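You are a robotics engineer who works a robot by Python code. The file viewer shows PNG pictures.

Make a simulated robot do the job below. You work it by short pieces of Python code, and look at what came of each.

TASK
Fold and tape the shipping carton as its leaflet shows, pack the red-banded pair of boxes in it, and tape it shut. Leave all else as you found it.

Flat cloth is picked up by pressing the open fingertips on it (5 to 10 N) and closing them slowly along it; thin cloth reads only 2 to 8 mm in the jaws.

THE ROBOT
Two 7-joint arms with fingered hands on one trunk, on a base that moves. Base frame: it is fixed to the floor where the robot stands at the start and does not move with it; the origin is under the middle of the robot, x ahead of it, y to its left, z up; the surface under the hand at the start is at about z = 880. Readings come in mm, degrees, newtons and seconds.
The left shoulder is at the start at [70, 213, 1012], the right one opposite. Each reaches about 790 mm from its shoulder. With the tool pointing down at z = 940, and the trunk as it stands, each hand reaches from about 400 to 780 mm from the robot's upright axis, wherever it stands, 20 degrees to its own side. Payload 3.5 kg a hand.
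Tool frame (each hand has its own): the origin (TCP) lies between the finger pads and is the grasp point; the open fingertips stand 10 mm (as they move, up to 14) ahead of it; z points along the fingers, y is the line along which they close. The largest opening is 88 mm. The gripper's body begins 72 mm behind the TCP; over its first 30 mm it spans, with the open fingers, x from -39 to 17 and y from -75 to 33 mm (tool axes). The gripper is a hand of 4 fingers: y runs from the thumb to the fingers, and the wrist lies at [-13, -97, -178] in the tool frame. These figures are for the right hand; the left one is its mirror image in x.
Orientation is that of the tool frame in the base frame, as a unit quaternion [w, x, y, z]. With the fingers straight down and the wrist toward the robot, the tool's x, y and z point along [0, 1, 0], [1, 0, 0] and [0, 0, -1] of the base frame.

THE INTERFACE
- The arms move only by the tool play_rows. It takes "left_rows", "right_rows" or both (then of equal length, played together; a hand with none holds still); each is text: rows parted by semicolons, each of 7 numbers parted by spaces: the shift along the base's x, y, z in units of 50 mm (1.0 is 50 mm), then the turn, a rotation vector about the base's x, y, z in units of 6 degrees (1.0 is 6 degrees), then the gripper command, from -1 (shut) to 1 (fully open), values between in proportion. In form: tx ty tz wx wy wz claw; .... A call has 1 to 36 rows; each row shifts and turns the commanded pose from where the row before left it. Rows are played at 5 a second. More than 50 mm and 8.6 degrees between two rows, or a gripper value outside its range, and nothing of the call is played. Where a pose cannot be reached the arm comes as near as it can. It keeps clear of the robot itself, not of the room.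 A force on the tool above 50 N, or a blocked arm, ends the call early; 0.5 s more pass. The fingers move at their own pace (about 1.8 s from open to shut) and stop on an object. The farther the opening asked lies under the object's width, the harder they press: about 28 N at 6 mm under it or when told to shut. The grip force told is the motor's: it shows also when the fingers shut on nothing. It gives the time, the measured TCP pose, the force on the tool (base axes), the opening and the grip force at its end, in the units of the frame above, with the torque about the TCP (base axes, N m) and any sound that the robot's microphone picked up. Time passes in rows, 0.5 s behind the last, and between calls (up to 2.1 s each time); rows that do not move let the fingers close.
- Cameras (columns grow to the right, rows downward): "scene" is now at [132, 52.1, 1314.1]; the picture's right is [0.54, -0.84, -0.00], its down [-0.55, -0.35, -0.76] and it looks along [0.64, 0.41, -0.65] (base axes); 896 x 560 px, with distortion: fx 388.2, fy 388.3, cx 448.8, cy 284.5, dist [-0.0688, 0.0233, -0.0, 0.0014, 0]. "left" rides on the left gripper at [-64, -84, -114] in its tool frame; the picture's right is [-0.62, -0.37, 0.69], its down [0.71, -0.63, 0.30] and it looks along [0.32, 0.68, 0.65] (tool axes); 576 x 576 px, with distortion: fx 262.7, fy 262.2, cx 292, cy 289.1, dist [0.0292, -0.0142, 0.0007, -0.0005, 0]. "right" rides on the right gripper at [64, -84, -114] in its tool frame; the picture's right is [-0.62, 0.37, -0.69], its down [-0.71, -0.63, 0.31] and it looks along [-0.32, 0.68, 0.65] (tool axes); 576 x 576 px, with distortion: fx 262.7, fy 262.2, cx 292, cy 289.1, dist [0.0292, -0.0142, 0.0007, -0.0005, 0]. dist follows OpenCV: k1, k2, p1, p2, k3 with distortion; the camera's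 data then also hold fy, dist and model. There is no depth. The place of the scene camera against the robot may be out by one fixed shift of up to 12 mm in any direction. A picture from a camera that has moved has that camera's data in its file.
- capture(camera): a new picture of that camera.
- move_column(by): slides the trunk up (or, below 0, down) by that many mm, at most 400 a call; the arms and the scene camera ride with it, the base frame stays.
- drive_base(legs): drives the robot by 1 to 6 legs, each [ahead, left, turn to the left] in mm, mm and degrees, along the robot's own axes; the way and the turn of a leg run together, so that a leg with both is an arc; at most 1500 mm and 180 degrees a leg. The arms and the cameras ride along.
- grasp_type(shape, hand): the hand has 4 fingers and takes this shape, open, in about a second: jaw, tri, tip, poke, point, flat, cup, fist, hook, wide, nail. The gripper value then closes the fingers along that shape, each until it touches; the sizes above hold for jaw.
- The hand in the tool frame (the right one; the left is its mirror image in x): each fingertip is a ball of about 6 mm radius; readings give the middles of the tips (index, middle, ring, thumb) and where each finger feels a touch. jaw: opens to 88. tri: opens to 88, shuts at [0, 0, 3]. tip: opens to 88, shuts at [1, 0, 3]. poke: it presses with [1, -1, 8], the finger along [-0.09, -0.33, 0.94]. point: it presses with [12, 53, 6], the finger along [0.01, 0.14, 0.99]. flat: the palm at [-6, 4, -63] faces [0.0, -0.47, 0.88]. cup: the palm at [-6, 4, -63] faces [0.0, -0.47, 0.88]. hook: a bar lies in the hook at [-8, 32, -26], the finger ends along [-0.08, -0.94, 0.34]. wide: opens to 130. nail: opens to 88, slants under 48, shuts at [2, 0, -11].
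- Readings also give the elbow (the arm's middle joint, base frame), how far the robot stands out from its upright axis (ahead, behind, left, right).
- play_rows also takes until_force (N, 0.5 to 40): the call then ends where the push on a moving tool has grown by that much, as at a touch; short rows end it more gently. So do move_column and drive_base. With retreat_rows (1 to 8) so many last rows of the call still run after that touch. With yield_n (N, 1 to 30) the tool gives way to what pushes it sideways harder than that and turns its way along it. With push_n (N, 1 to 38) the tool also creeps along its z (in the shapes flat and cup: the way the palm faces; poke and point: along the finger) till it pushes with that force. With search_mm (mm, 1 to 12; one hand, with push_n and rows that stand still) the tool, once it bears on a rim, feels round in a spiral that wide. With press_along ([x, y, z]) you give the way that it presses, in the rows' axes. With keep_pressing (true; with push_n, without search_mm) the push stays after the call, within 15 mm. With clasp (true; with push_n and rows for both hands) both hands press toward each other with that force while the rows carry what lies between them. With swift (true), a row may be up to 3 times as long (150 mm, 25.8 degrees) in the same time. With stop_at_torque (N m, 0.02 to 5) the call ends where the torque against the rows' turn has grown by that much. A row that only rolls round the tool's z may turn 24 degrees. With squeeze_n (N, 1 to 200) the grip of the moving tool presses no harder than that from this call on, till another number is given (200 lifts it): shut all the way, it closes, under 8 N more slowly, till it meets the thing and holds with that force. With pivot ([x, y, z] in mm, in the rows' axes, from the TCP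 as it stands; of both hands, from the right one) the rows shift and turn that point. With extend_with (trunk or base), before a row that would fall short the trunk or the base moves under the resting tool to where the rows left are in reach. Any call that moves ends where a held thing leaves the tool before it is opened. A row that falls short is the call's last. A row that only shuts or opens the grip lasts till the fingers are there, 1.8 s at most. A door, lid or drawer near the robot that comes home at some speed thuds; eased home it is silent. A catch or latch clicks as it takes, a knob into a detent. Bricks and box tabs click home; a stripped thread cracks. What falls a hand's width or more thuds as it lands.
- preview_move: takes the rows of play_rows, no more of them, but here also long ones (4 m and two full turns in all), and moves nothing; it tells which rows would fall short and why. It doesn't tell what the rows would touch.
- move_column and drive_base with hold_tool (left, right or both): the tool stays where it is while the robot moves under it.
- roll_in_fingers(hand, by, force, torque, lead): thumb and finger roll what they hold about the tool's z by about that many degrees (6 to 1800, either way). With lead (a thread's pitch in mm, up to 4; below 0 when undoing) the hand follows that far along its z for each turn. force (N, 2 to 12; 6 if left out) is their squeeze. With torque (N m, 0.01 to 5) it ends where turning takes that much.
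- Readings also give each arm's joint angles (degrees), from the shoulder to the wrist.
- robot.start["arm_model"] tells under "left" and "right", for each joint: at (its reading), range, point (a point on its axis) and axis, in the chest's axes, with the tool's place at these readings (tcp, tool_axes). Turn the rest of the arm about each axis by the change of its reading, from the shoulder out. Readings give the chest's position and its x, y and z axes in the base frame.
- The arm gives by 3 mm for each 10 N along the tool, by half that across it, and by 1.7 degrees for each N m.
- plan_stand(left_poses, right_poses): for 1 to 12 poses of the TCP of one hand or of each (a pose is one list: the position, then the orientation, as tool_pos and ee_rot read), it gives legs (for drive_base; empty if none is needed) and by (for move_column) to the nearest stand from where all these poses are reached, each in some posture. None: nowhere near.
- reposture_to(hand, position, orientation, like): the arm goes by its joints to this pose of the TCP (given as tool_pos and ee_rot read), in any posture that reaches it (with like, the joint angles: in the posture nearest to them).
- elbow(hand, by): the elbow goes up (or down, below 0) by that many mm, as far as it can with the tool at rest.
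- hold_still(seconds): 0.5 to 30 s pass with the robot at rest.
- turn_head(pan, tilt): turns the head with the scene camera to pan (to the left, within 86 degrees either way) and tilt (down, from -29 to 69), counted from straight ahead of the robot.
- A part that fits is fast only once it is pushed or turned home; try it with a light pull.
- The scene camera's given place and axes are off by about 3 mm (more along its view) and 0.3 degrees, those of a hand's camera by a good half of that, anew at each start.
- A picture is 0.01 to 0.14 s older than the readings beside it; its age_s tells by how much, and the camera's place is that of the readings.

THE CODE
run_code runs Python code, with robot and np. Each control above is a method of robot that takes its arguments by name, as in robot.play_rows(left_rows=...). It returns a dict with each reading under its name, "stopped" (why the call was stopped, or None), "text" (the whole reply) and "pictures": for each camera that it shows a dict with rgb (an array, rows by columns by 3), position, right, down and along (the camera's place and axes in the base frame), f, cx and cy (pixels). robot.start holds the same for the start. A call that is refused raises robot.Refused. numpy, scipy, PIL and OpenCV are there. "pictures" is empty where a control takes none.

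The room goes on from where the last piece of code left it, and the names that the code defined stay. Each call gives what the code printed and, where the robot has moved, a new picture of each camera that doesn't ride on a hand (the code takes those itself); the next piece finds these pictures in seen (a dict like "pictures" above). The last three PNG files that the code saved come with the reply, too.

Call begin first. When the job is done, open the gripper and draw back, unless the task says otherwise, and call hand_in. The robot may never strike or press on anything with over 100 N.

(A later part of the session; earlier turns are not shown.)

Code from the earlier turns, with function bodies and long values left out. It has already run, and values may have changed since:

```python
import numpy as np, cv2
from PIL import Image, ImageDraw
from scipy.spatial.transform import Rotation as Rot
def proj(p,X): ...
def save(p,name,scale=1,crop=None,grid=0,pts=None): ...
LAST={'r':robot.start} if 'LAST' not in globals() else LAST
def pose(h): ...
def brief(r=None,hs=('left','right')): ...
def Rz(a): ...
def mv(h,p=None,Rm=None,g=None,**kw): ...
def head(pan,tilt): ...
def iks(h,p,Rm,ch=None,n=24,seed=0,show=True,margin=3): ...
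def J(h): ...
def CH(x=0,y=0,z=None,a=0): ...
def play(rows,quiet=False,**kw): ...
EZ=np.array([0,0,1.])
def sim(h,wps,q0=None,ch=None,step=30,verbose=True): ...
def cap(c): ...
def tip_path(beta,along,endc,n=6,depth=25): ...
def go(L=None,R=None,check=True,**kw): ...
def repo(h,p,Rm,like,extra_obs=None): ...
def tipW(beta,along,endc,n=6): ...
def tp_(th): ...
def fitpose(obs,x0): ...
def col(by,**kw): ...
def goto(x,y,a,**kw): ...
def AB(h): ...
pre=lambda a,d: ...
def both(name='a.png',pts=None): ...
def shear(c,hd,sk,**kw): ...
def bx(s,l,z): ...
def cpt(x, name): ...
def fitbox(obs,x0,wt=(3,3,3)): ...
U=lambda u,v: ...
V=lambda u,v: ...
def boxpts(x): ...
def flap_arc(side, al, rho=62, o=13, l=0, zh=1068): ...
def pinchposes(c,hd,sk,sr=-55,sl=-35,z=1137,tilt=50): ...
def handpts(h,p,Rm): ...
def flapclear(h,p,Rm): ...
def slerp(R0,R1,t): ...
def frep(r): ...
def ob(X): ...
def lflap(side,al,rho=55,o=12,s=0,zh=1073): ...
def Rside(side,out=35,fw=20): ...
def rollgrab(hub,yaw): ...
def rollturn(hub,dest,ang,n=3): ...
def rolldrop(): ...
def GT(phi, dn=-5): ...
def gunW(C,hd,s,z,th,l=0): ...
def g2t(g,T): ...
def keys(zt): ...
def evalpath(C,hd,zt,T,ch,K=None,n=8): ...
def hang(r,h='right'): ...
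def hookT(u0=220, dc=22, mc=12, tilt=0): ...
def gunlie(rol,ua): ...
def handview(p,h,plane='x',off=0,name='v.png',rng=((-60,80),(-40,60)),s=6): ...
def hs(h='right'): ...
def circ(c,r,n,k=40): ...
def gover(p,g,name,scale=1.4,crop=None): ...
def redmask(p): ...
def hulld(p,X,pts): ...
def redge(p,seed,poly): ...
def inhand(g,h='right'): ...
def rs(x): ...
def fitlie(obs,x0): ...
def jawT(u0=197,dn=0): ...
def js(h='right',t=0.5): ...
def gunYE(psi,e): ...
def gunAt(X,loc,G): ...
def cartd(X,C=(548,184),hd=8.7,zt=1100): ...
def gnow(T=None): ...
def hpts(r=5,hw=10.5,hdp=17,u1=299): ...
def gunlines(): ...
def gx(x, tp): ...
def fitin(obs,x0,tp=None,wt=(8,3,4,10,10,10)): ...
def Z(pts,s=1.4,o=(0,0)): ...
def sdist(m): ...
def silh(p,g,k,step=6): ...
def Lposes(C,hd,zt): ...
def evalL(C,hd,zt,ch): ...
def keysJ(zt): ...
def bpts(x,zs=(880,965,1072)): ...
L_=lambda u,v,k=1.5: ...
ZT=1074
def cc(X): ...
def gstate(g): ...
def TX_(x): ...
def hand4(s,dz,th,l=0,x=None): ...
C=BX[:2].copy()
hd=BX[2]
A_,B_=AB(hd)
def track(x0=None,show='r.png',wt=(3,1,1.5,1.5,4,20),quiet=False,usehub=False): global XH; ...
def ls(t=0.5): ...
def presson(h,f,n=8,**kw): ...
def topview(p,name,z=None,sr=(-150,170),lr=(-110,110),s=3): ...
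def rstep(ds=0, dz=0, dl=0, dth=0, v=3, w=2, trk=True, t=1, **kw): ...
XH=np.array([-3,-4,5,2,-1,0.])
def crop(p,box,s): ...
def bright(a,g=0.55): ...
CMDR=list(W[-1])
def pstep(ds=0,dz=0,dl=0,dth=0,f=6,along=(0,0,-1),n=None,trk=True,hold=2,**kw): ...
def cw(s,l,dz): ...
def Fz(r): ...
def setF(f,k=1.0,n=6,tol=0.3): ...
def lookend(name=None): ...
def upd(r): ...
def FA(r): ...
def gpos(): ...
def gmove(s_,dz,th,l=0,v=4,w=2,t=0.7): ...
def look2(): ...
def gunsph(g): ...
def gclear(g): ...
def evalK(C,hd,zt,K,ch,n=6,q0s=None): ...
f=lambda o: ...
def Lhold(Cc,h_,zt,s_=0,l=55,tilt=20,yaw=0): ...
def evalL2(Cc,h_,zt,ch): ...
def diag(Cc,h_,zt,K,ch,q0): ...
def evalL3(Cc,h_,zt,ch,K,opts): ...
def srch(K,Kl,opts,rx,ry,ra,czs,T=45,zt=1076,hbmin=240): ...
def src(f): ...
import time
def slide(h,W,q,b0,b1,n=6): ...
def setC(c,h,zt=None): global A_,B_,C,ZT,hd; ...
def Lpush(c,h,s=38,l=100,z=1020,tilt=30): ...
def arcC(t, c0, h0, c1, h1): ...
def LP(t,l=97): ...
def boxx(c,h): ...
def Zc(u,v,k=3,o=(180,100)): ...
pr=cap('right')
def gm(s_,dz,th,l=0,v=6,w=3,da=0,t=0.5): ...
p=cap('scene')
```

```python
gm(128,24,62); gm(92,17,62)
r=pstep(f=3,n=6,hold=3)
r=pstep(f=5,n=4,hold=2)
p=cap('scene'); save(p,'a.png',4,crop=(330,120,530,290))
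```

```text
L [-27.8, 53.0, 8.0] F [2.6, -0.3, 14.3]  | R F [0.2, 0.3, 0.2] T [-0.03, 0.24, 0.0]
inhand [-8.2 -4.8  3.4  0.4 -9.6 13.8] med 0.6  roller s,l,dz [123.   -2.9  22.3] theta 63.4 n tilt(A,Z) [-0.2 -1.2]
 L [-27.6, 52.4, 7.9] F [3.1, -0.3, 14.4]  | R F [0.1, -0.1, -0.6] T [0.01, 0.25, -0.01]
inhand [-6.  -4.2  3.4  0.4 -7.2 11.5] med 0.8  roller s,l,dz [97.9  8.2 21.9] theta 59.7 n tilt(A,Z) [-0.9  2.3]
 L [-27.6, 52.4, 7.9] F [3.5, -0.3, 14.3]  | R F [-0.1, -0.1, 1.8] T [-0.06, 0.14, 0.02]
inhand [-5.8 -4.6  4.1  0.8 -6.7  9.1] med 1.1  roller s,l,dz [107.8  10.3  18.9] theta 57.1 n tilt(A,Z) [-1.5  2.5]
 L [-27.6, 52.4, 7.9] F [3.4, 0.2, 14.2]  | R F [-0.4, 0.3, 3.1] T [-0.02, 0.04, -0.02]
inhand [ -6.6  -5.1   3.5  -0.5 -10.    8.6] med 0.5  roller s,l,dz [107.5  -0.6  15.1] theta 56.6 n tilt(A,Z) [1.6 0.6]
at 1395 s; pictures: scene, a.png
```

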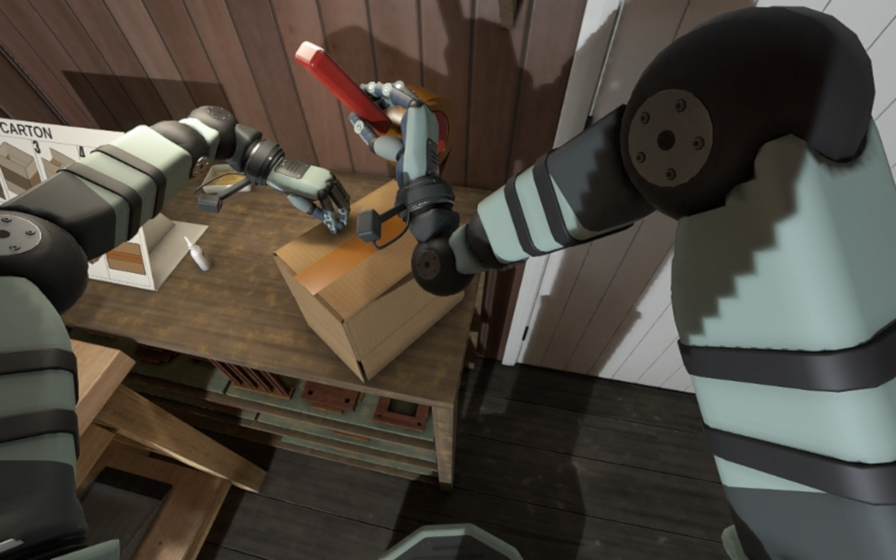

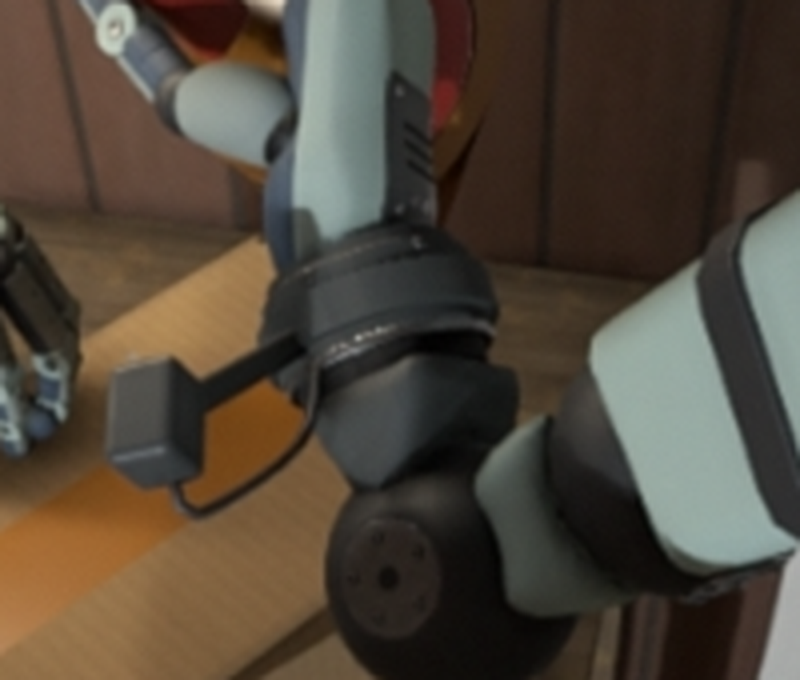

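```python
r=pstep(f=5.5,n=4,hold=3)
pr=cap('right'); Image.fromarray(bright(crop(pr,(250,330,576,576),3),0.8)).save('b.png')
```

```text
L [-27.6, 52.4, 7.9] F [2.6, -0.1, 14.2]  | R F [0.3, -0.4, 1.7] T [-0.07, -0.0, 0.02]
inhand [ -5.2  -4.1   4.3  -0.5 -12.8   7.9] med 0.5  roller s,l,dz [109.   -9.7  14.7] theta 55.9 n tilt(A,Z) [ 3.3 -1.5]
at 1397 s; pictures: scene, b.png
```

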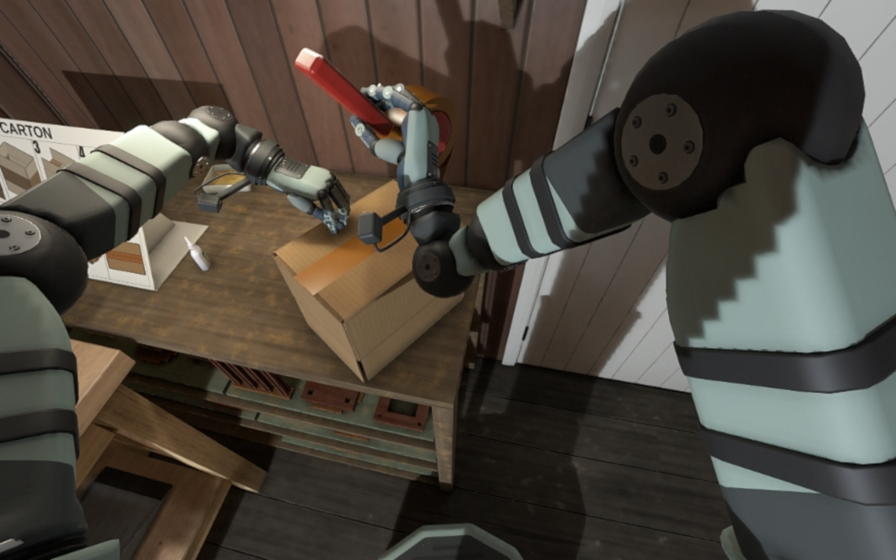

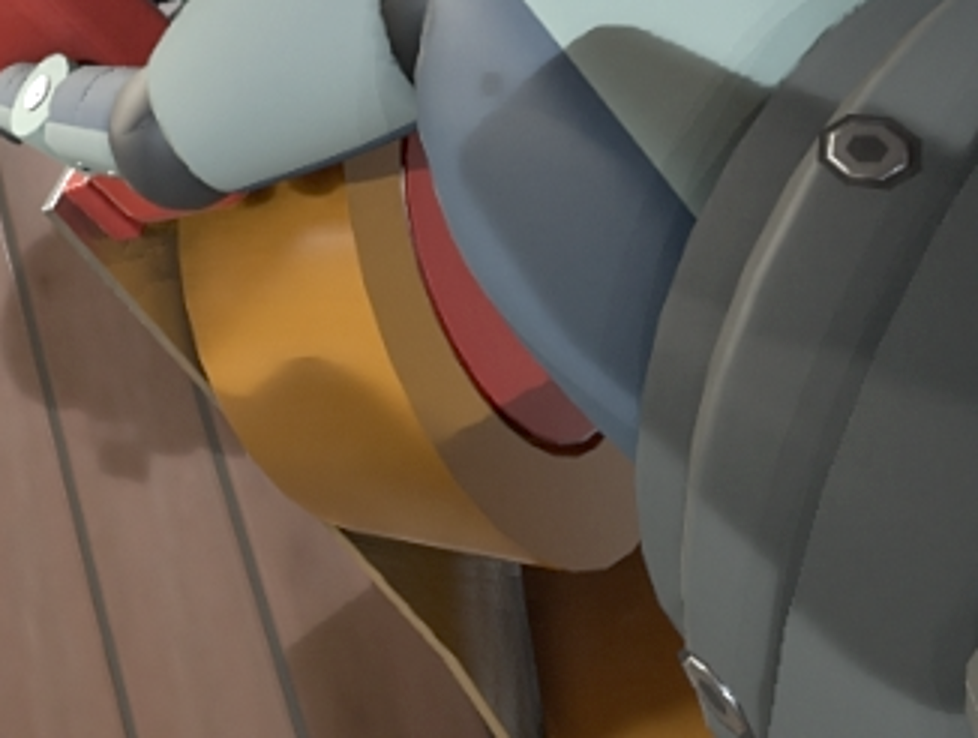

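```python
r=pstep(ds=-4,dl=4,f=6,n=5,hold=3)
r=pstep(ds=-3,f=6,n=3,hold=3)
```

```text
L [-27.6, 52.4, 7.9] F [2.4, 0.2, 14.4]  | R F [1.8, 0.0, 1.5] T [-0.06, -0.11, 0.02]
inhand [ -5.2  -4.4   3.5  -0.6 -11.5   4.8] med 0.5  roller s,l,dz [115.7  -2.7  13.5] theta 52.6 n tilt(A,Z) [ 2.8 -0.3]
 L [-27.7, 52.3, 7.9] F [2.2, 0.1, 14.3]  | R F [1.6, -0.1, 1.4] T [-0.05, -0.16, -0.03]
inhand [ -4.6  -3.5   5.8  -0.2 -15.1   5.6] med 0.7  roller s,l,dz [110.3 -12.3   8.5] theta 53.3 n tilt(A,Z) [ 4.6 -3.2]
at 1401 s; pictures: scene
```

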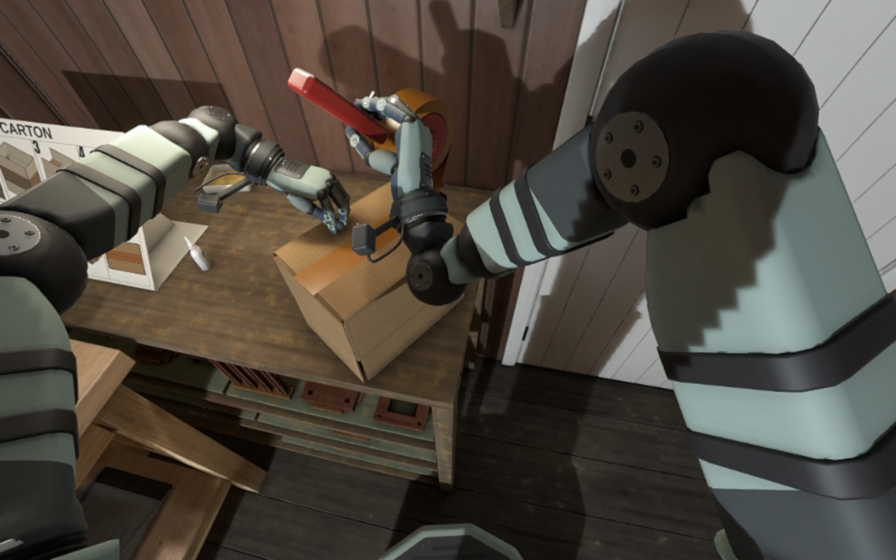

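```python
for i in range(3):
    r=pstep(ds=-7,dl=3,f=5,n=3,hold=2)
    if LAST['r'].get('heard'): break
```

```text
L [-27.7, 52.3, 7.9] F [3.2, 0.1, 13.8]  | R F [1.2, -0.3, 3.3] T [-0.03, -0.27, -0.03]
inhand [ -3.4  -4.    4.5  -0.6 -16.3   3.3] med 0.7  roller s,l,dz [109.9 -15.4   3.3] theta 50.9 n tilt(A,Z) [ 6.  -3.7]
 L [-27.7, 52.3, 7.9] F [2.7, 0.4, 14.5]  | R F [2.0, -0.3, 3.4] T [-0.04, -0.42, -0.02]
inhand [ -6.4  -2.9   3.9  -0.1 -11.5  -1.7] med 0.6  roller s,l,dz [121.    3.8   3.5] theta 45.6 n tilt(A,Z) [ 2.9 -0. ]
   [ heard rip ]
 L [-27.7, 52.3, 7.9] F [2.6, 0.7, 14.1]  | R F [1.8, -0.0, 3.4] T [-0.06, -0.47, -0.01]
inhand [ -6.9  -3.    3.6   0.4 -11.6  -3.5] med 0.5  roller s,l,dz [120.2   5.3   5.4] theta 43.7 n tilt(A,Z) [ 2.8 -0.5]
at 1406 s; pictures: scene
```

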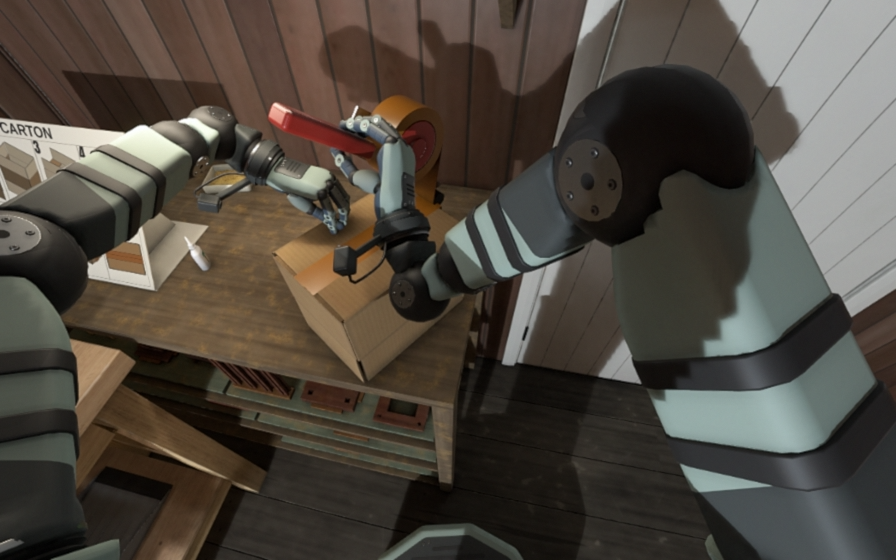

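```python
for i in range(3):
    r=pstep(ds=-6,dz=4,dth=3,dl=-1,f=4.8,n=4,hold=1)
p=cap('scene'); save(p,'a.png',4,crop=(280,100,530,320))
```

```text
L [-27.8, 52.3, 7.9] F [2.8, 0.2, 13.8]  | R F [1.8, 0.1, 3.6] T [-0.04, -0.49, 0.0]
inhand [ -7.3  -3.    2.9  -0.  -10.7  -7.5] med 0.5  roller s,l,dz [117.4   6.9   4.1] theta 42.7 n tilt(A,Z) [2.5 0.5]
 L [-27.8, 52.3, 7.9] F [1.9, 0.2, 14.5]  | R F [3.2, 0.2, 2.8] T [0.02, -0.64, -0.01]
inhand [ -9.3  -1.8   3.6  -0.4 -10.2 -11.1] med 0.5  roller s,l,dz [115.9   6.1   5.5] theta 41.6 n tilt(A,Z) [2.9 1.2]
 L [-27.8, 52.3, 7.9] F [1.8, -0.3, 14.4]  | R F [3.7, 0.1, 3.3] T [-0.02, -0.72, -0.03]
inhand [ -9.4  -1.7   2.   -0.1  -8.6 -15.6] med 0.5  roller s,l,dz [115.2   8.8   7.1] theta 39.9 n tilt(A,Z) [2.1 2.4]
at 1412 s; pictures: scene, a.png
```

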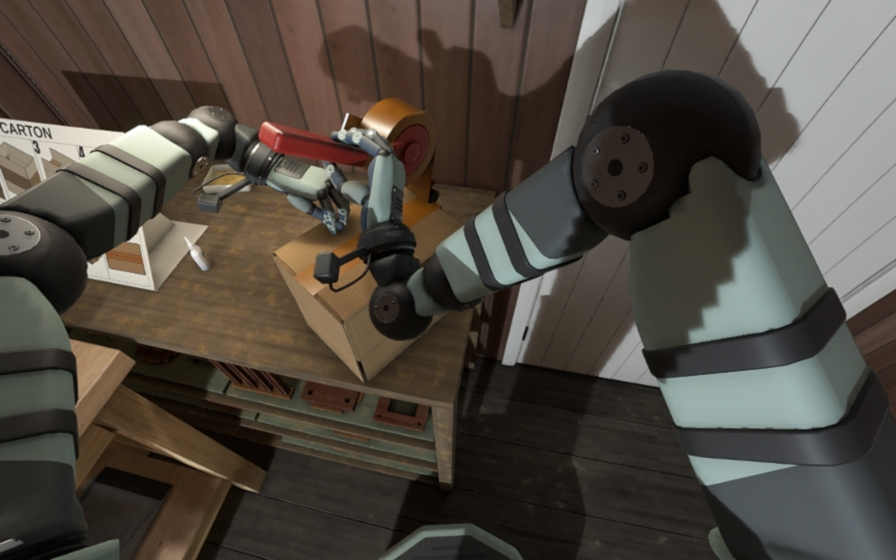

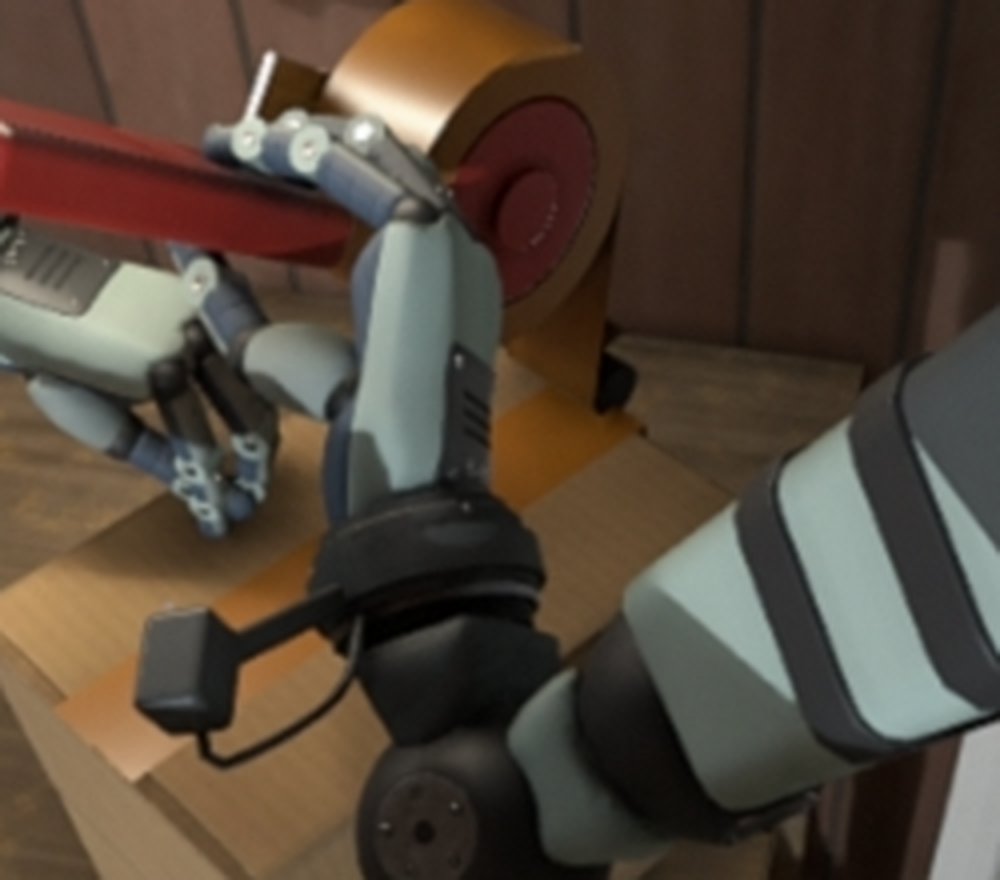

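```python
CMDR[:]=list(pose('right'))
rstep(ds=8,dz=5,dth=-3,v=3,w=1.5,t=0.5)
rstep(dz=12,v=3,t=0.5)
js()
```

```text
L [-27.8, 52.3, 7.9] F [1.6, -0.6, 14.5]  | R F [2.8, 0.1, 2.7] T [-0.04, -0.47, -0.02]
inhand [ -9.7  -1.8   2.   -0.5  -8.6 -10.7] med 0.4  roller s,l,dz [117.   10.6   6.2] theta 42.3 n tilt(A,Z) [1.9 2.6]
 L [-27.9, 52.3, 7.9] F [3.3, 0.5, 13.9]  | R F [0.5, 0.5, 5.1] T [0.01, -0.45, 0.04]
inhand [-8.  -2.2  1.6 -0.1 -9.4 -5.6] med 0.6  roller s,l,dz [100.8   9.1  10.4] theta 47.4 n tilt(A,Z) [1.5 1.7]
 tips [[5, 12, 4], [-11, 14, 4], [-23, 17, -2], [0, -16, 2]] g 21.0 F [1.24, 0.29, 1.11] T [-0.19, -0.42, 0.05]
at 1416 s; pictures: scene
```

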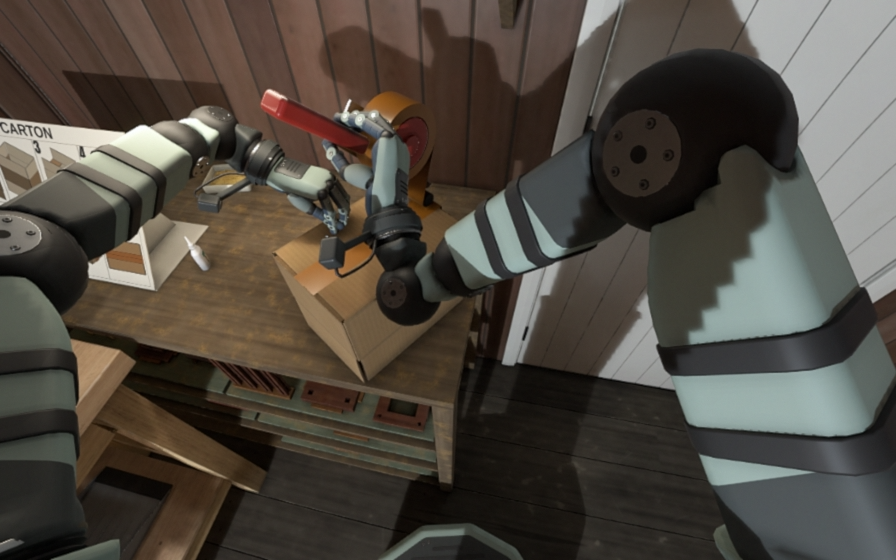

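```python
for i in range(3):
    r=pstep(ds=-8,dz=5,dth=2.5,dl=-3,f=4.8,n=4,hold=1)
p=cap('scene'); save(p,'a.png',4,crop=(250,100,500,320))
```

```text
L [-27.9, 52.3, 7.9] F [2.9, -0.1, 14.0]  | R F [0.6, 0.6, 5.9] T [0.05, -0.55, 0.08]
inhand [-7.7 -2.6  4.7  0.3 -6.6 -7.4] med 0.3  roller s,l,dz [92.  17.7 13.1] theta 47.3 n tilt(A,Z) [0.  3.6]
 L [-27.9, 52.1, 7.9] F [3.1, 0.1, 13.9]  | R F [0.7, 0.3, 6.2] T [0.05, -0.57, 0.02]
inhand [-7.1 -2.2  2.2 -0.5 -7.5 -8.4] med 0.4  roller s,l,dz [79.6 10.  12.2] theta 48.9 n tilt(A,Z) [1.  3.3]
 L [-28.0, 52.1, 7.9] F [3.2, 0.1, 13.8]  | R F [0.3, 0.1, 7.6] T [0.05, -0.58, 0.03]
inhand [-7.2 -3.8  3.1  0.1 -7.3 -9. ] med 0.4  roller s,l,dz [64.1  6.5 11.2] theta 50.6 n tilt(A,Z) [0.9 3.3]
at 1421 s; pictures: scene, a.png
```

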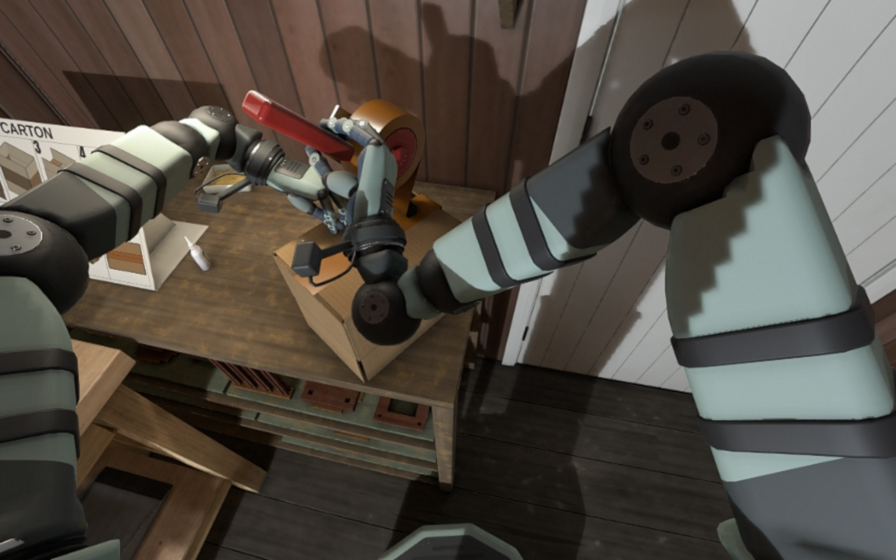

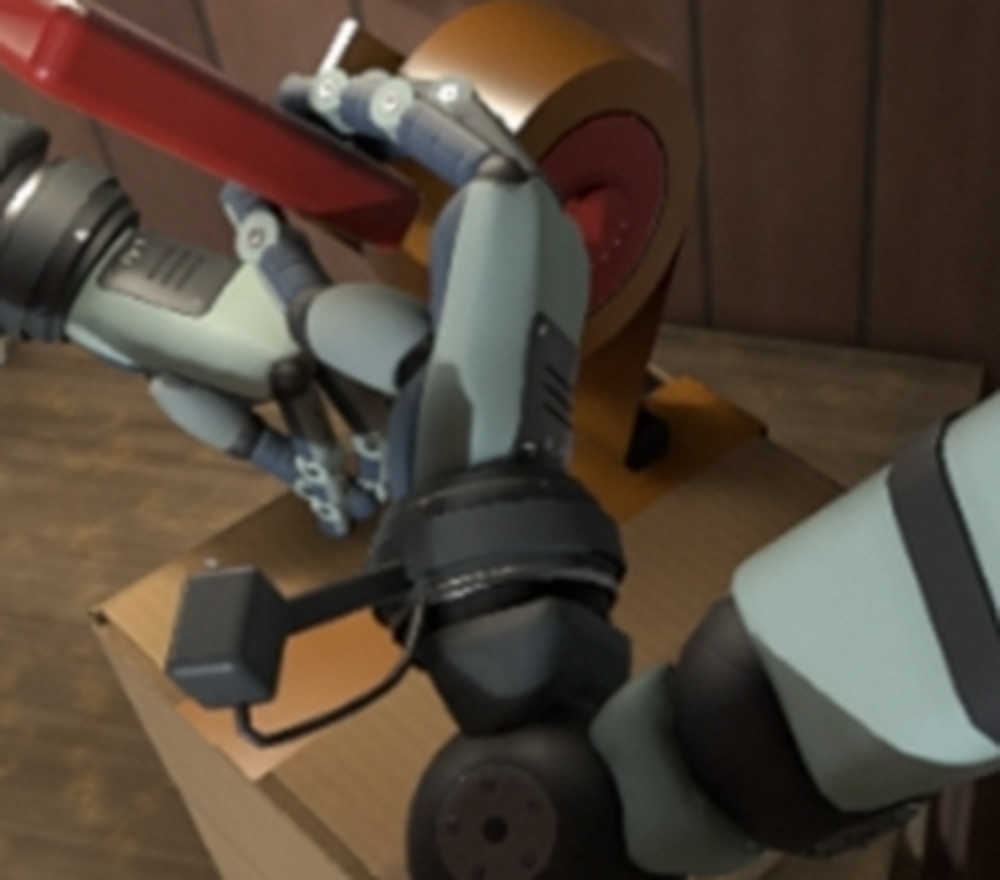

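```python
CMDR[:]=list(pose('right'))
rstep(dz=7,dth=-1,dl=-3,v=3,t=0.5)
brief()
b1=tuple(LAST['r']['robot x, y, heading'])+(LAST['r']['chest position'][2],)
KT=[(64,14,55,0),(-112,14,55,0)]
KL=[(-112,14,55,0),(-135,22,30,18),(-150,0,-5,20),(-136,-55,-12,20)]
W0=pose('right'); WL=pose('left'); W1=g2t(gunW(C,hd,-112,1088,55),TX_([-3,-4,5,0,-8,0]))
def TXk(a): return TX_([-6,-4,4,0,-9,a])
def evalK(C,hd,zt,K,ch,n=6,q0s=None):
    G=[gunW(C,hd,s_,zt+dz,th) for s_,dz,th,a in K]; W=[g2t(g,TXk(k[3])) for g,k in zip(G,K)]
    out=None
    for q0 in (q0s or iks('right',*W[0],ch,n=n,show=False)[:3]):
        q,e,m,cl=sim('right',W,q0,ch,step=45,verbose=False)
        sc=m-10*e-max(0,15-min(cl.values()))
        if out is None or sc>out[0]: out=(sc,e,m,min(cl.values()),q0,q)
    gc={}
    for g in G:
        for k,v in gclear(g).items(): gc[k]=min(gc.get(k,999),round(v))
    X=np.array([w[0]+w[1]@np.array(a) for w in W for a in ([0,0,0],[64,-84,-114],[-13,-97,-178])]+[g[0]+g[1]@np.array([290,27,0]) for g in G])
    return out,{k:v for k,v in gc.items() if v<60},round(np.linalg.norm(X[:,:2]-ch[0][:2],axis=1).min())
res_=[]; rng=np.random.RandomState(2); t0=time.time()
while time.time()-t0<45:
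    b2=(rng.uniform(-220,-60),rng.uniform(-250,150),rng.uniform(-40,20),rng.choice([1120,1170,1220]))
    ch=CH(b2[0],b2[1],b2[3],b2[2])
    q,e,m=slide('right',W0,J('right'),b1,b2,4)
    if e>3: continue
    o2,gc,hb=evalK(C,hd,1074,KT+KL[1:],ch,q0s=[q])
    if o2[1]>3 or hb<235: continue
    ql,el,ml=slide('left',WL,J('left'),b1,b2,4)
    res_.append((min(o2[0],m,ml-10*el),b2,hb,o2,ml,el,ql))
res_.sort(key=lambda x:-x[0]); print(len(res_))
for s_,b2,hb,o2,ml,el,ql in res_[:8]: print(round(s_),np.round(b2),hb,f(o2),round(ml),round(el),np.round(ql))
```

```text
L [-28.0, 52.1, 7.8] F [2.9, -0.0, 14.1]  | R F [0.4, 0.5, 5.2] T [0.07, -0.4, 0.01]
inhand [-4.5 -3.2  1.6 -0.  -7.  -4.5] med 0.5  roller s,l,dz [52.   3.7 12.9] theta 54.7 n tilt(A,Z) [0.4 3.2]
 L pos [ 534.7   56.4 1081.8] y [0.07, -0.93, 0.35] z [0.03, -0.35, -0.94] F [2.5, -1.9, 14.2] T [-0.02, -0.06, -0.02] w 0.0 g 27.9 J [106, 28, 50, 50, 2, -84, -105]
 R pos [ 498.8    8.5 1268.6] y [0.75, -0.41, 0.51] z [0.39, 0.91, 0.16] F [0.2, -0.2, 1.2] T [-0.12, -0.39, 0.01] w 12.1 g 21.1 J [129, -9, 39, 109, -39, 100, 0]
66
7 [-112.  104.  -31. 1120.] 269 ([7, 0, 7, 124], [[120, -14, 29, 55, -48, 31, 36], [78, 1, 54, 89, -62, -36, -120]]) 35 0 [135.  56.  43.  78.  20. -48. -89.]
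7 [-106.   32.  -24. 1120.] 266 ([7, 0, 7, 124], [[123, -9, 40, 69, -43, 36, 23], [78, -3, 53, 92, -61, -26, -127]]) 37 0 [133.  54.  42.  74.  18. -55. -91.]
6 [ -96.  124.  -26. 1120.] 248 ([6, 0, 6, 124], [[130, -13, 12, 68, -57, 44, 41], [80, 11, 52, 99, -62, -35, -126]]) 41 0 [129.  49.  49.  78.  17. -45. -85.]
6 [-130.  -34.  -10. 1120.] 300 ([6, 0, 6, 124], [[123, 1, 42, 76, -37, 42, 16], [79, -1, 52, 91, -63, -16, -131]]) 36 0 [113.  31.  53.  41.   9. -75. -90.]
6 [-140.  106.  -20. 1120.] 296 ([6, 0, 6, 124], [[125, -7, 16, 62, -51, 39, 40], [80, 12, 53, 93, -64, -34, -122]]) 43 0 [116.  33.  54.  52.  12. -59. -85.]
5 [-160.  114.  -17. 1120.] 313 ([5, 0, 5, 124], [[123, -5, 12, 58, -50, 38, 43], [79, 15, 54, 90, -66, -35, -119]]) 27 0 [108.  19.  56.  29.  10. -69. -84.]
5 [ -72.  -28.  -25. 1120.] 243 ([5, 0, 5, 124], [[122, -10, 52, 76, -38, 40, 13], [76, -12, 54, 93, -58, -19, -134]]) 20 0 [150.  64.  30.  84.  26. -56. -99.]
5 [-110.   10.  -17. 1120.] 272 ([5, 0, 5, 124], [[126, -3, 37, 76, -42, 41, 21], [79, 1, 52, 95, -61, -21, -132]]) 40 0 [124.  44.  48.  65.  13. -61. -89.]
at 1422 s; pictures: scene
```

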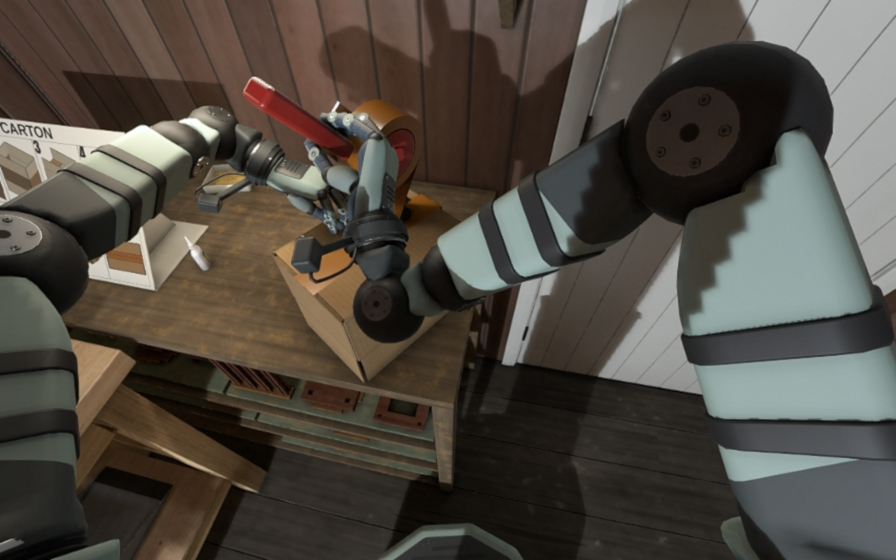

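```python
def arcto(x,y,a,**kw):
    bx_,by_,ba=LAST['r']['robot x, y, heading']; d=(Rz(-ba)@np.array([x-bx_,y-by_,0]))[:2]; w=np.radians(a-ba)
    V=np.eye(2) if abs(w)<1e-4 else np.array([[np.sin(w),-(1-np.cos(w))],[1-np.cos(w),np.sin(w)]])/w
    v=np.linalg.solve(V,d); r=upd(robot.drive_base(legs=[[float(v[0]),float(v[1]),float(a-ba)]],**kw))
    print('base',r['robot x, y, heading'],r['stopped']); return r
rstep(dz=6,v=3,t=0.5)
b2=np.array([-130,-34,-10.]); b0=np.array(LAST['r']['robot x, y, heading'])
arcto(*(b0+(b2-b0)*0.25),hold_tool='both'); r=ls(); gstate(track(show=None)); brief(); print(r.get('left_still pressing with'))
```

```text
L [-28.0, 52.1, 7.8] F [2.3, -0.3, 14.0]  | R F [0.3, 0.6, 5.8] T [0.1, -0.38, 0.01]
inhand [-3.9 -3.9  2.7 -0.1 -9.6  0.9] med 0.4  roller s,l,dz [34.  -4.2 11.3] theta 59.8 n tilt(A,Z) [2.1 1.3]
base [3.6, -219.3, 12.2] None
 L [-27.0, 49.4, 7.9] F [-2.3, 0.4, 14.1]  | R F [-0.2, 0.4, 6.1] T [0.06, -0.21, -0.03]
inhand [-4.5 -3.3  4.3 -0.3 -5.7  0.4] med 0.4  roller s,l,dz [42.9 11.4 15.5] theta 58.1 n tilt(A,Z) [-0.1  5.3]
 L pos [ 534.4   53.6 1081.9] y [0.08, -0.93, 0.35] z [0.03, -0.35, -0.94] F [-2.3, 1.5, 14.5] T [0.02, -0.04, -0.01] w 0.0 g 28.3 J [108, 32, 51, 56, 3, -76, -102]
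 R pos [ 499.2    5.2 1275.5] y [0.74, -0.42, 0.53] z [0.39, 0.91, 0.17] F [0.1, -0.8, 0.7] T [-0.04, -0.22, -0.03] w 12.6 g 20.8 J [134, -11, 30, 108, -42, 92, 10]
14
at 1427 s; pictures: scene
```

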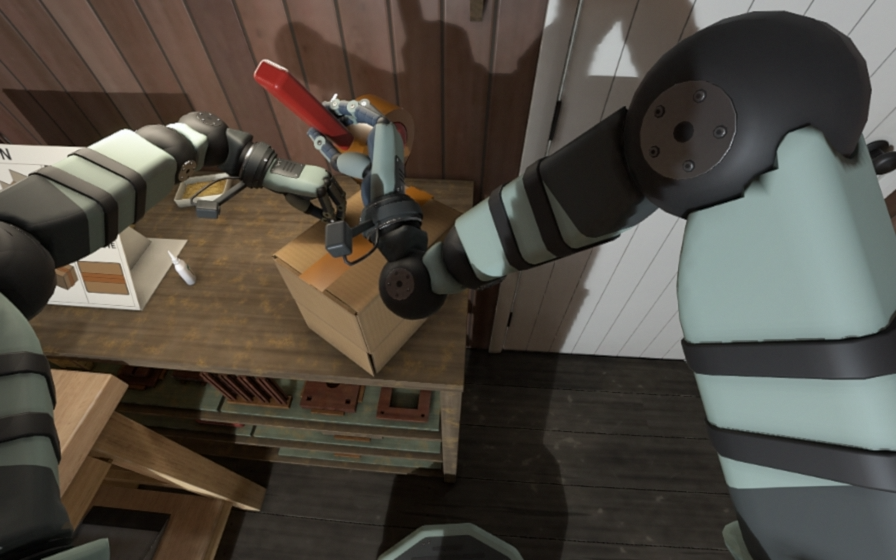

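```python
CMDR[:]=list(pose('right'))
rstep(dz=4,dl=-3,v=3,t=0.5)
arcto(*(b0+(b2-b0)*0.6),hold_tool='both'); r=ls(); gstate(track(show=None))
arcto(*(b0+(b2-b0)*1.0),hold_tool='both'); r=ls(); gstate(track(show=None)); brief()
col(-90,hold_tool='both'); r=ls(); gstate(track(show=None)); print(r.get('left_still pressing with'))
head(8,38)
pl=cap('left'); topview(pl,'b.png',z=1075)
```

```text
L [-27.0, 49.4, 7.9] F [-2.7, 0.7, 14.0]  | R F [0.6, 0.7, 3.8] T [0.05, -0.11, 0.0]
inhand [-6.1 -4.   5.  -0.7 -2.9  1. ] med 0.6  roller s,l,dz [40.2 17.5 17.6] theta 58.9 n tilt(A,Z) [-1.3  7.6]
base [-56.1, -127.4, 1.9] None
 L [-25.8, 49.7, 8.1] F [-4.7, -0.5, 13.7]  | R F [-0.3, 0.4, 4.9] T [0.08, -0.03, 0.04]
inhand [-6.5 -4.5  5.  -0.  -4.5  3.6] med 0.5  roller s,l,dz [34.4 15.1 15.1] theta 60.9 n tilt(A,Z) [-0.9  6.1]
base [-133.9, -34.0, -9.6] None
 L [-26.5, 54.7, 6.3] F [0.9, -1.1, 13.0]  | R F [-0.5, 0.2, 2.7] T [0.05, 0.05, 0.01]
inhand [-6.3 -4.2  6.4  0.1 -4.8  2.6] med 0.5  roller s,l,dz [35.9 19.7 16.8] theta 60.0 n tilt(A,Z) [-1.1  5.8]
 L pos [ 537.2   58.1 1080.3] y [0.08, -0.93, 0.35] z [0.03, -0.35, -0.94] F [-0.5, -0.9, 13.3] T [-0.02, 0.06, 0.0] w 0.0 g 28.5 J [104, 34, 54, 46, 5, -67, -94]
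 R pos [ 499.7    8.  1280.8] y [0.74, -0.42, 0.53] z [0.39, 0.91, 0.17] F [-0.3, 0.5, -1.4] T [0.07, 0.02, 0.01] w 11.9 g 21.4 J [124, -16, 13, 75, -49, 63, 31]
   > left_touch: [[-5.7, -1.3, 2.2], -, -, -]
   > right_touch: [[4.6, 8.0, 4.3], [-10.2, 8.1, 3.2], [-22.7, 8.2, -3.0], [-1.1, -13.9, 3.2]]
   > stops so far: 2
chest [-129.9, -36.1, 1125.5] [-689.0, 151.0]
 L [-26.8, 55.0, 6.3] F [3.3, -1.2, 14.0]  | R F [-0.2, 0.4, 3.5] T [0.03, -0.03, 0.04]
inhand [-6.3 -3.7  4.7 -0.4 -3.7  2. ] med 0.5  roller s,l,dz [36.  21.7 17.1] theta 60.0 n tilt(A,Z) [-1.1  7. ]
14
at 1438 s; pictures: scene, b.png
```

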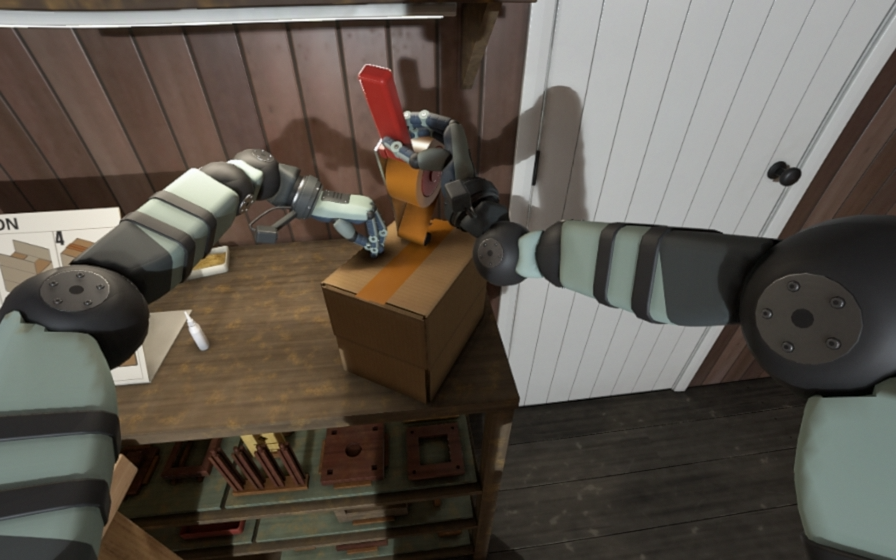

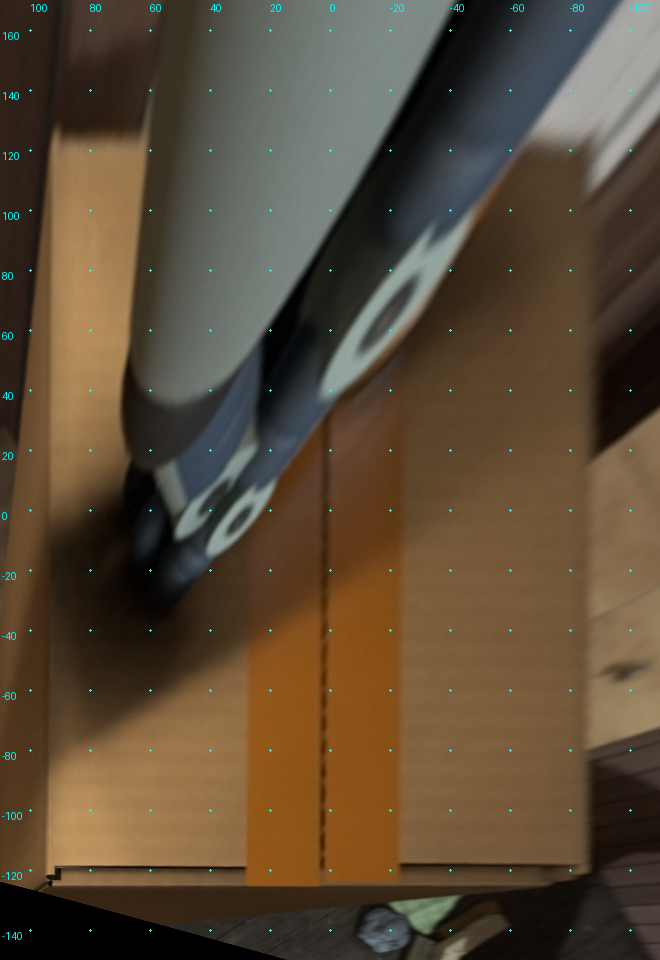

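```python
p=cap('scene'); g=track(show='r.png'); gstate(g); im=gover(p,g,None,5,crop=(320,110,500,320))
d=ImageDraw.Draw(im)
for s_ in range(-120,121,20):
    for l_ in (-24,24):
        uv=(np.array(proj(p,cw(s_,l_,1)))+0.5-[320,110])*5; d.ellipse([uv[0]-2,uv[1]-2,uv[0]+2,uv[1]+2],fill=(0,255,255))
im.save('a.png')
```

```text
inhand [-6.7 -4.3  4.9 -0.5 -3.5  1.9] med 0.6  roller s,l,dz [36.3 23.2 16.7] theta 59.9 n tilt(A,Z) [-1.1  7.2]
at 1438 s; pictures: r.png, a.png
```

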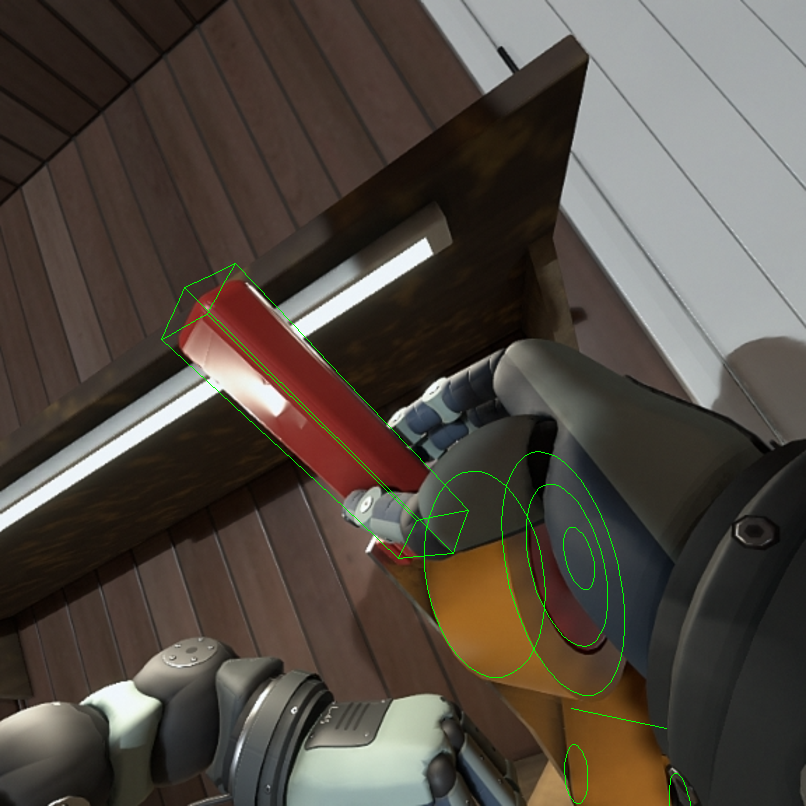

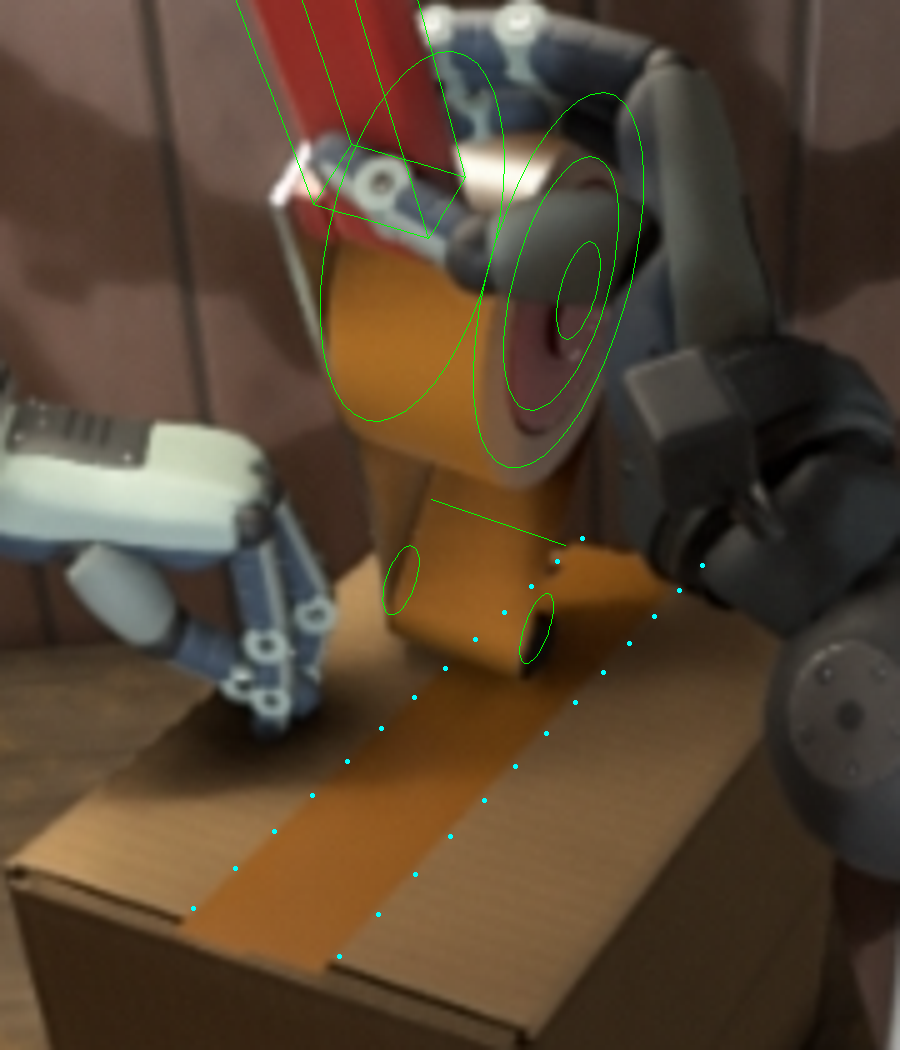

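```python
def pmove(W,f,along,v=4,w=1.5,hold=1,nmin=2,**kw):
    p0,R0=pose('right'); d=W[0]-p0; rv=np.degrees(Rot.from_matrix(W[1]@R0.T).as_rotvec())
    n=max(nmin,int(np.ceil(np.linalg.norm(d)/v)),int(np.ceil(np.linalg.norm(rv)/w)))
    rows=[list(d/n/50)+list(rv/n/6)+[-1]]*n+[[0,0,0,0,0,0,-1]]*hold
    r=play({'right':rows},quiet=True,push_n=f,press_along=[float(x) for x in along],**kw)
    h=r.get('heard'); r=ls(0.5); gstate(track(show=None)); CMDR[:]=list(pose('right')); return h
def tstep(ds,th,f=4.5,l=0,k=0.7,dthmax=3):
    s,t0=gpos(); g=gx(XH,pose('right'))
    G1=gunW(C,hd,s[0]+ds,ZT+s[2],t0+np.clip(th-t0,-dthmax,dthmax),s[1]+(l-s[1])*k)
    G0=gunW(C,hd,s[0],ZT+s[2],t0,s[1]); E=Rot.from_matrix(g[1]@G0[1].T).as_rotvec()*(1-k)
    W=g2t((G1[0],Rot.from_rotvec(E).as_matrix()@G1[1]),TX_(XH))
    return pmove(W,f,-EZ)
gm(30,20,57,l=0,v=4,w=2)
for i in range(4): tstep(-14,56,f=4)
```

```text
L [-26.9, 55.1, 6.3] F [3.3, -1.5, 14.4]  | R F [0.4, 0.2, 1.5] T [0.08, 0.09, 0.03]
inhand [-5.4 -5.4  7.5 -0.4 -1.8  7.9] med 0.5  roller s,l,dz [10.4  7.  12.3] theta 62.9 n tilt(A,Z) [-0.9  1.2]
 L [-27.6, 55.0, 8.4] F [3.1, -0.8, 14.5]  | R F [0.1, -0.1, 3.3] T [0.09, -0.06, 0.04]
inhand [-5.8 -2.7  6.4 -0.3 -0.5  4.1] med 0.4  roller s,l,dz [10.3  6.1 13.4] theta 55.8 n tilt(A,Z) [-1.   1.4]
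   [ heard snap, rip ]
 L [-27.6, 55.0, 8.4] F [3.7, -1.1, 14.8]  | R F [-0.6, 0.2, 4.5] T [0.02, -0.18, 0.02]
inhand [-6.3 -1.4  8.2  0.2  0.3 -0.2] med 0.5  roller s,l,dz [10.6  5.4 15.2] theta 51.5 n tilt(A,Z) [-1.3  0.6]
 L [-27.7, 54.9, 8.4] F [3.7, -1.1, 15.0]  | R F [0.2, 0.0, 5.0] T [0.0, -0.28, 0.04]
inhand [-4.6 -3.   7.2  0.5  0.4 -2.4] med 0.3  roller s,l,dz [ 4.1  1.9 15.1] theta 51.9 n tilt(A,Z) [-0.8  0.1]
 L [-27.7, 54.9, 8.4] F [3.7, -0.6, 14.7]  | R F [0.6, 0.3, 5.3] T [-0.02, -0.36, -0.01]
inhand [-7.2 -2.8  4.8 -0.4  0.5 -4.4] med 0.4  roller s,l,dz [-3.2 -1.6 13.9] theta 53.0 n tilt(A,Z) [0.3 0.6]
at 1447 s; pictures: scene
```

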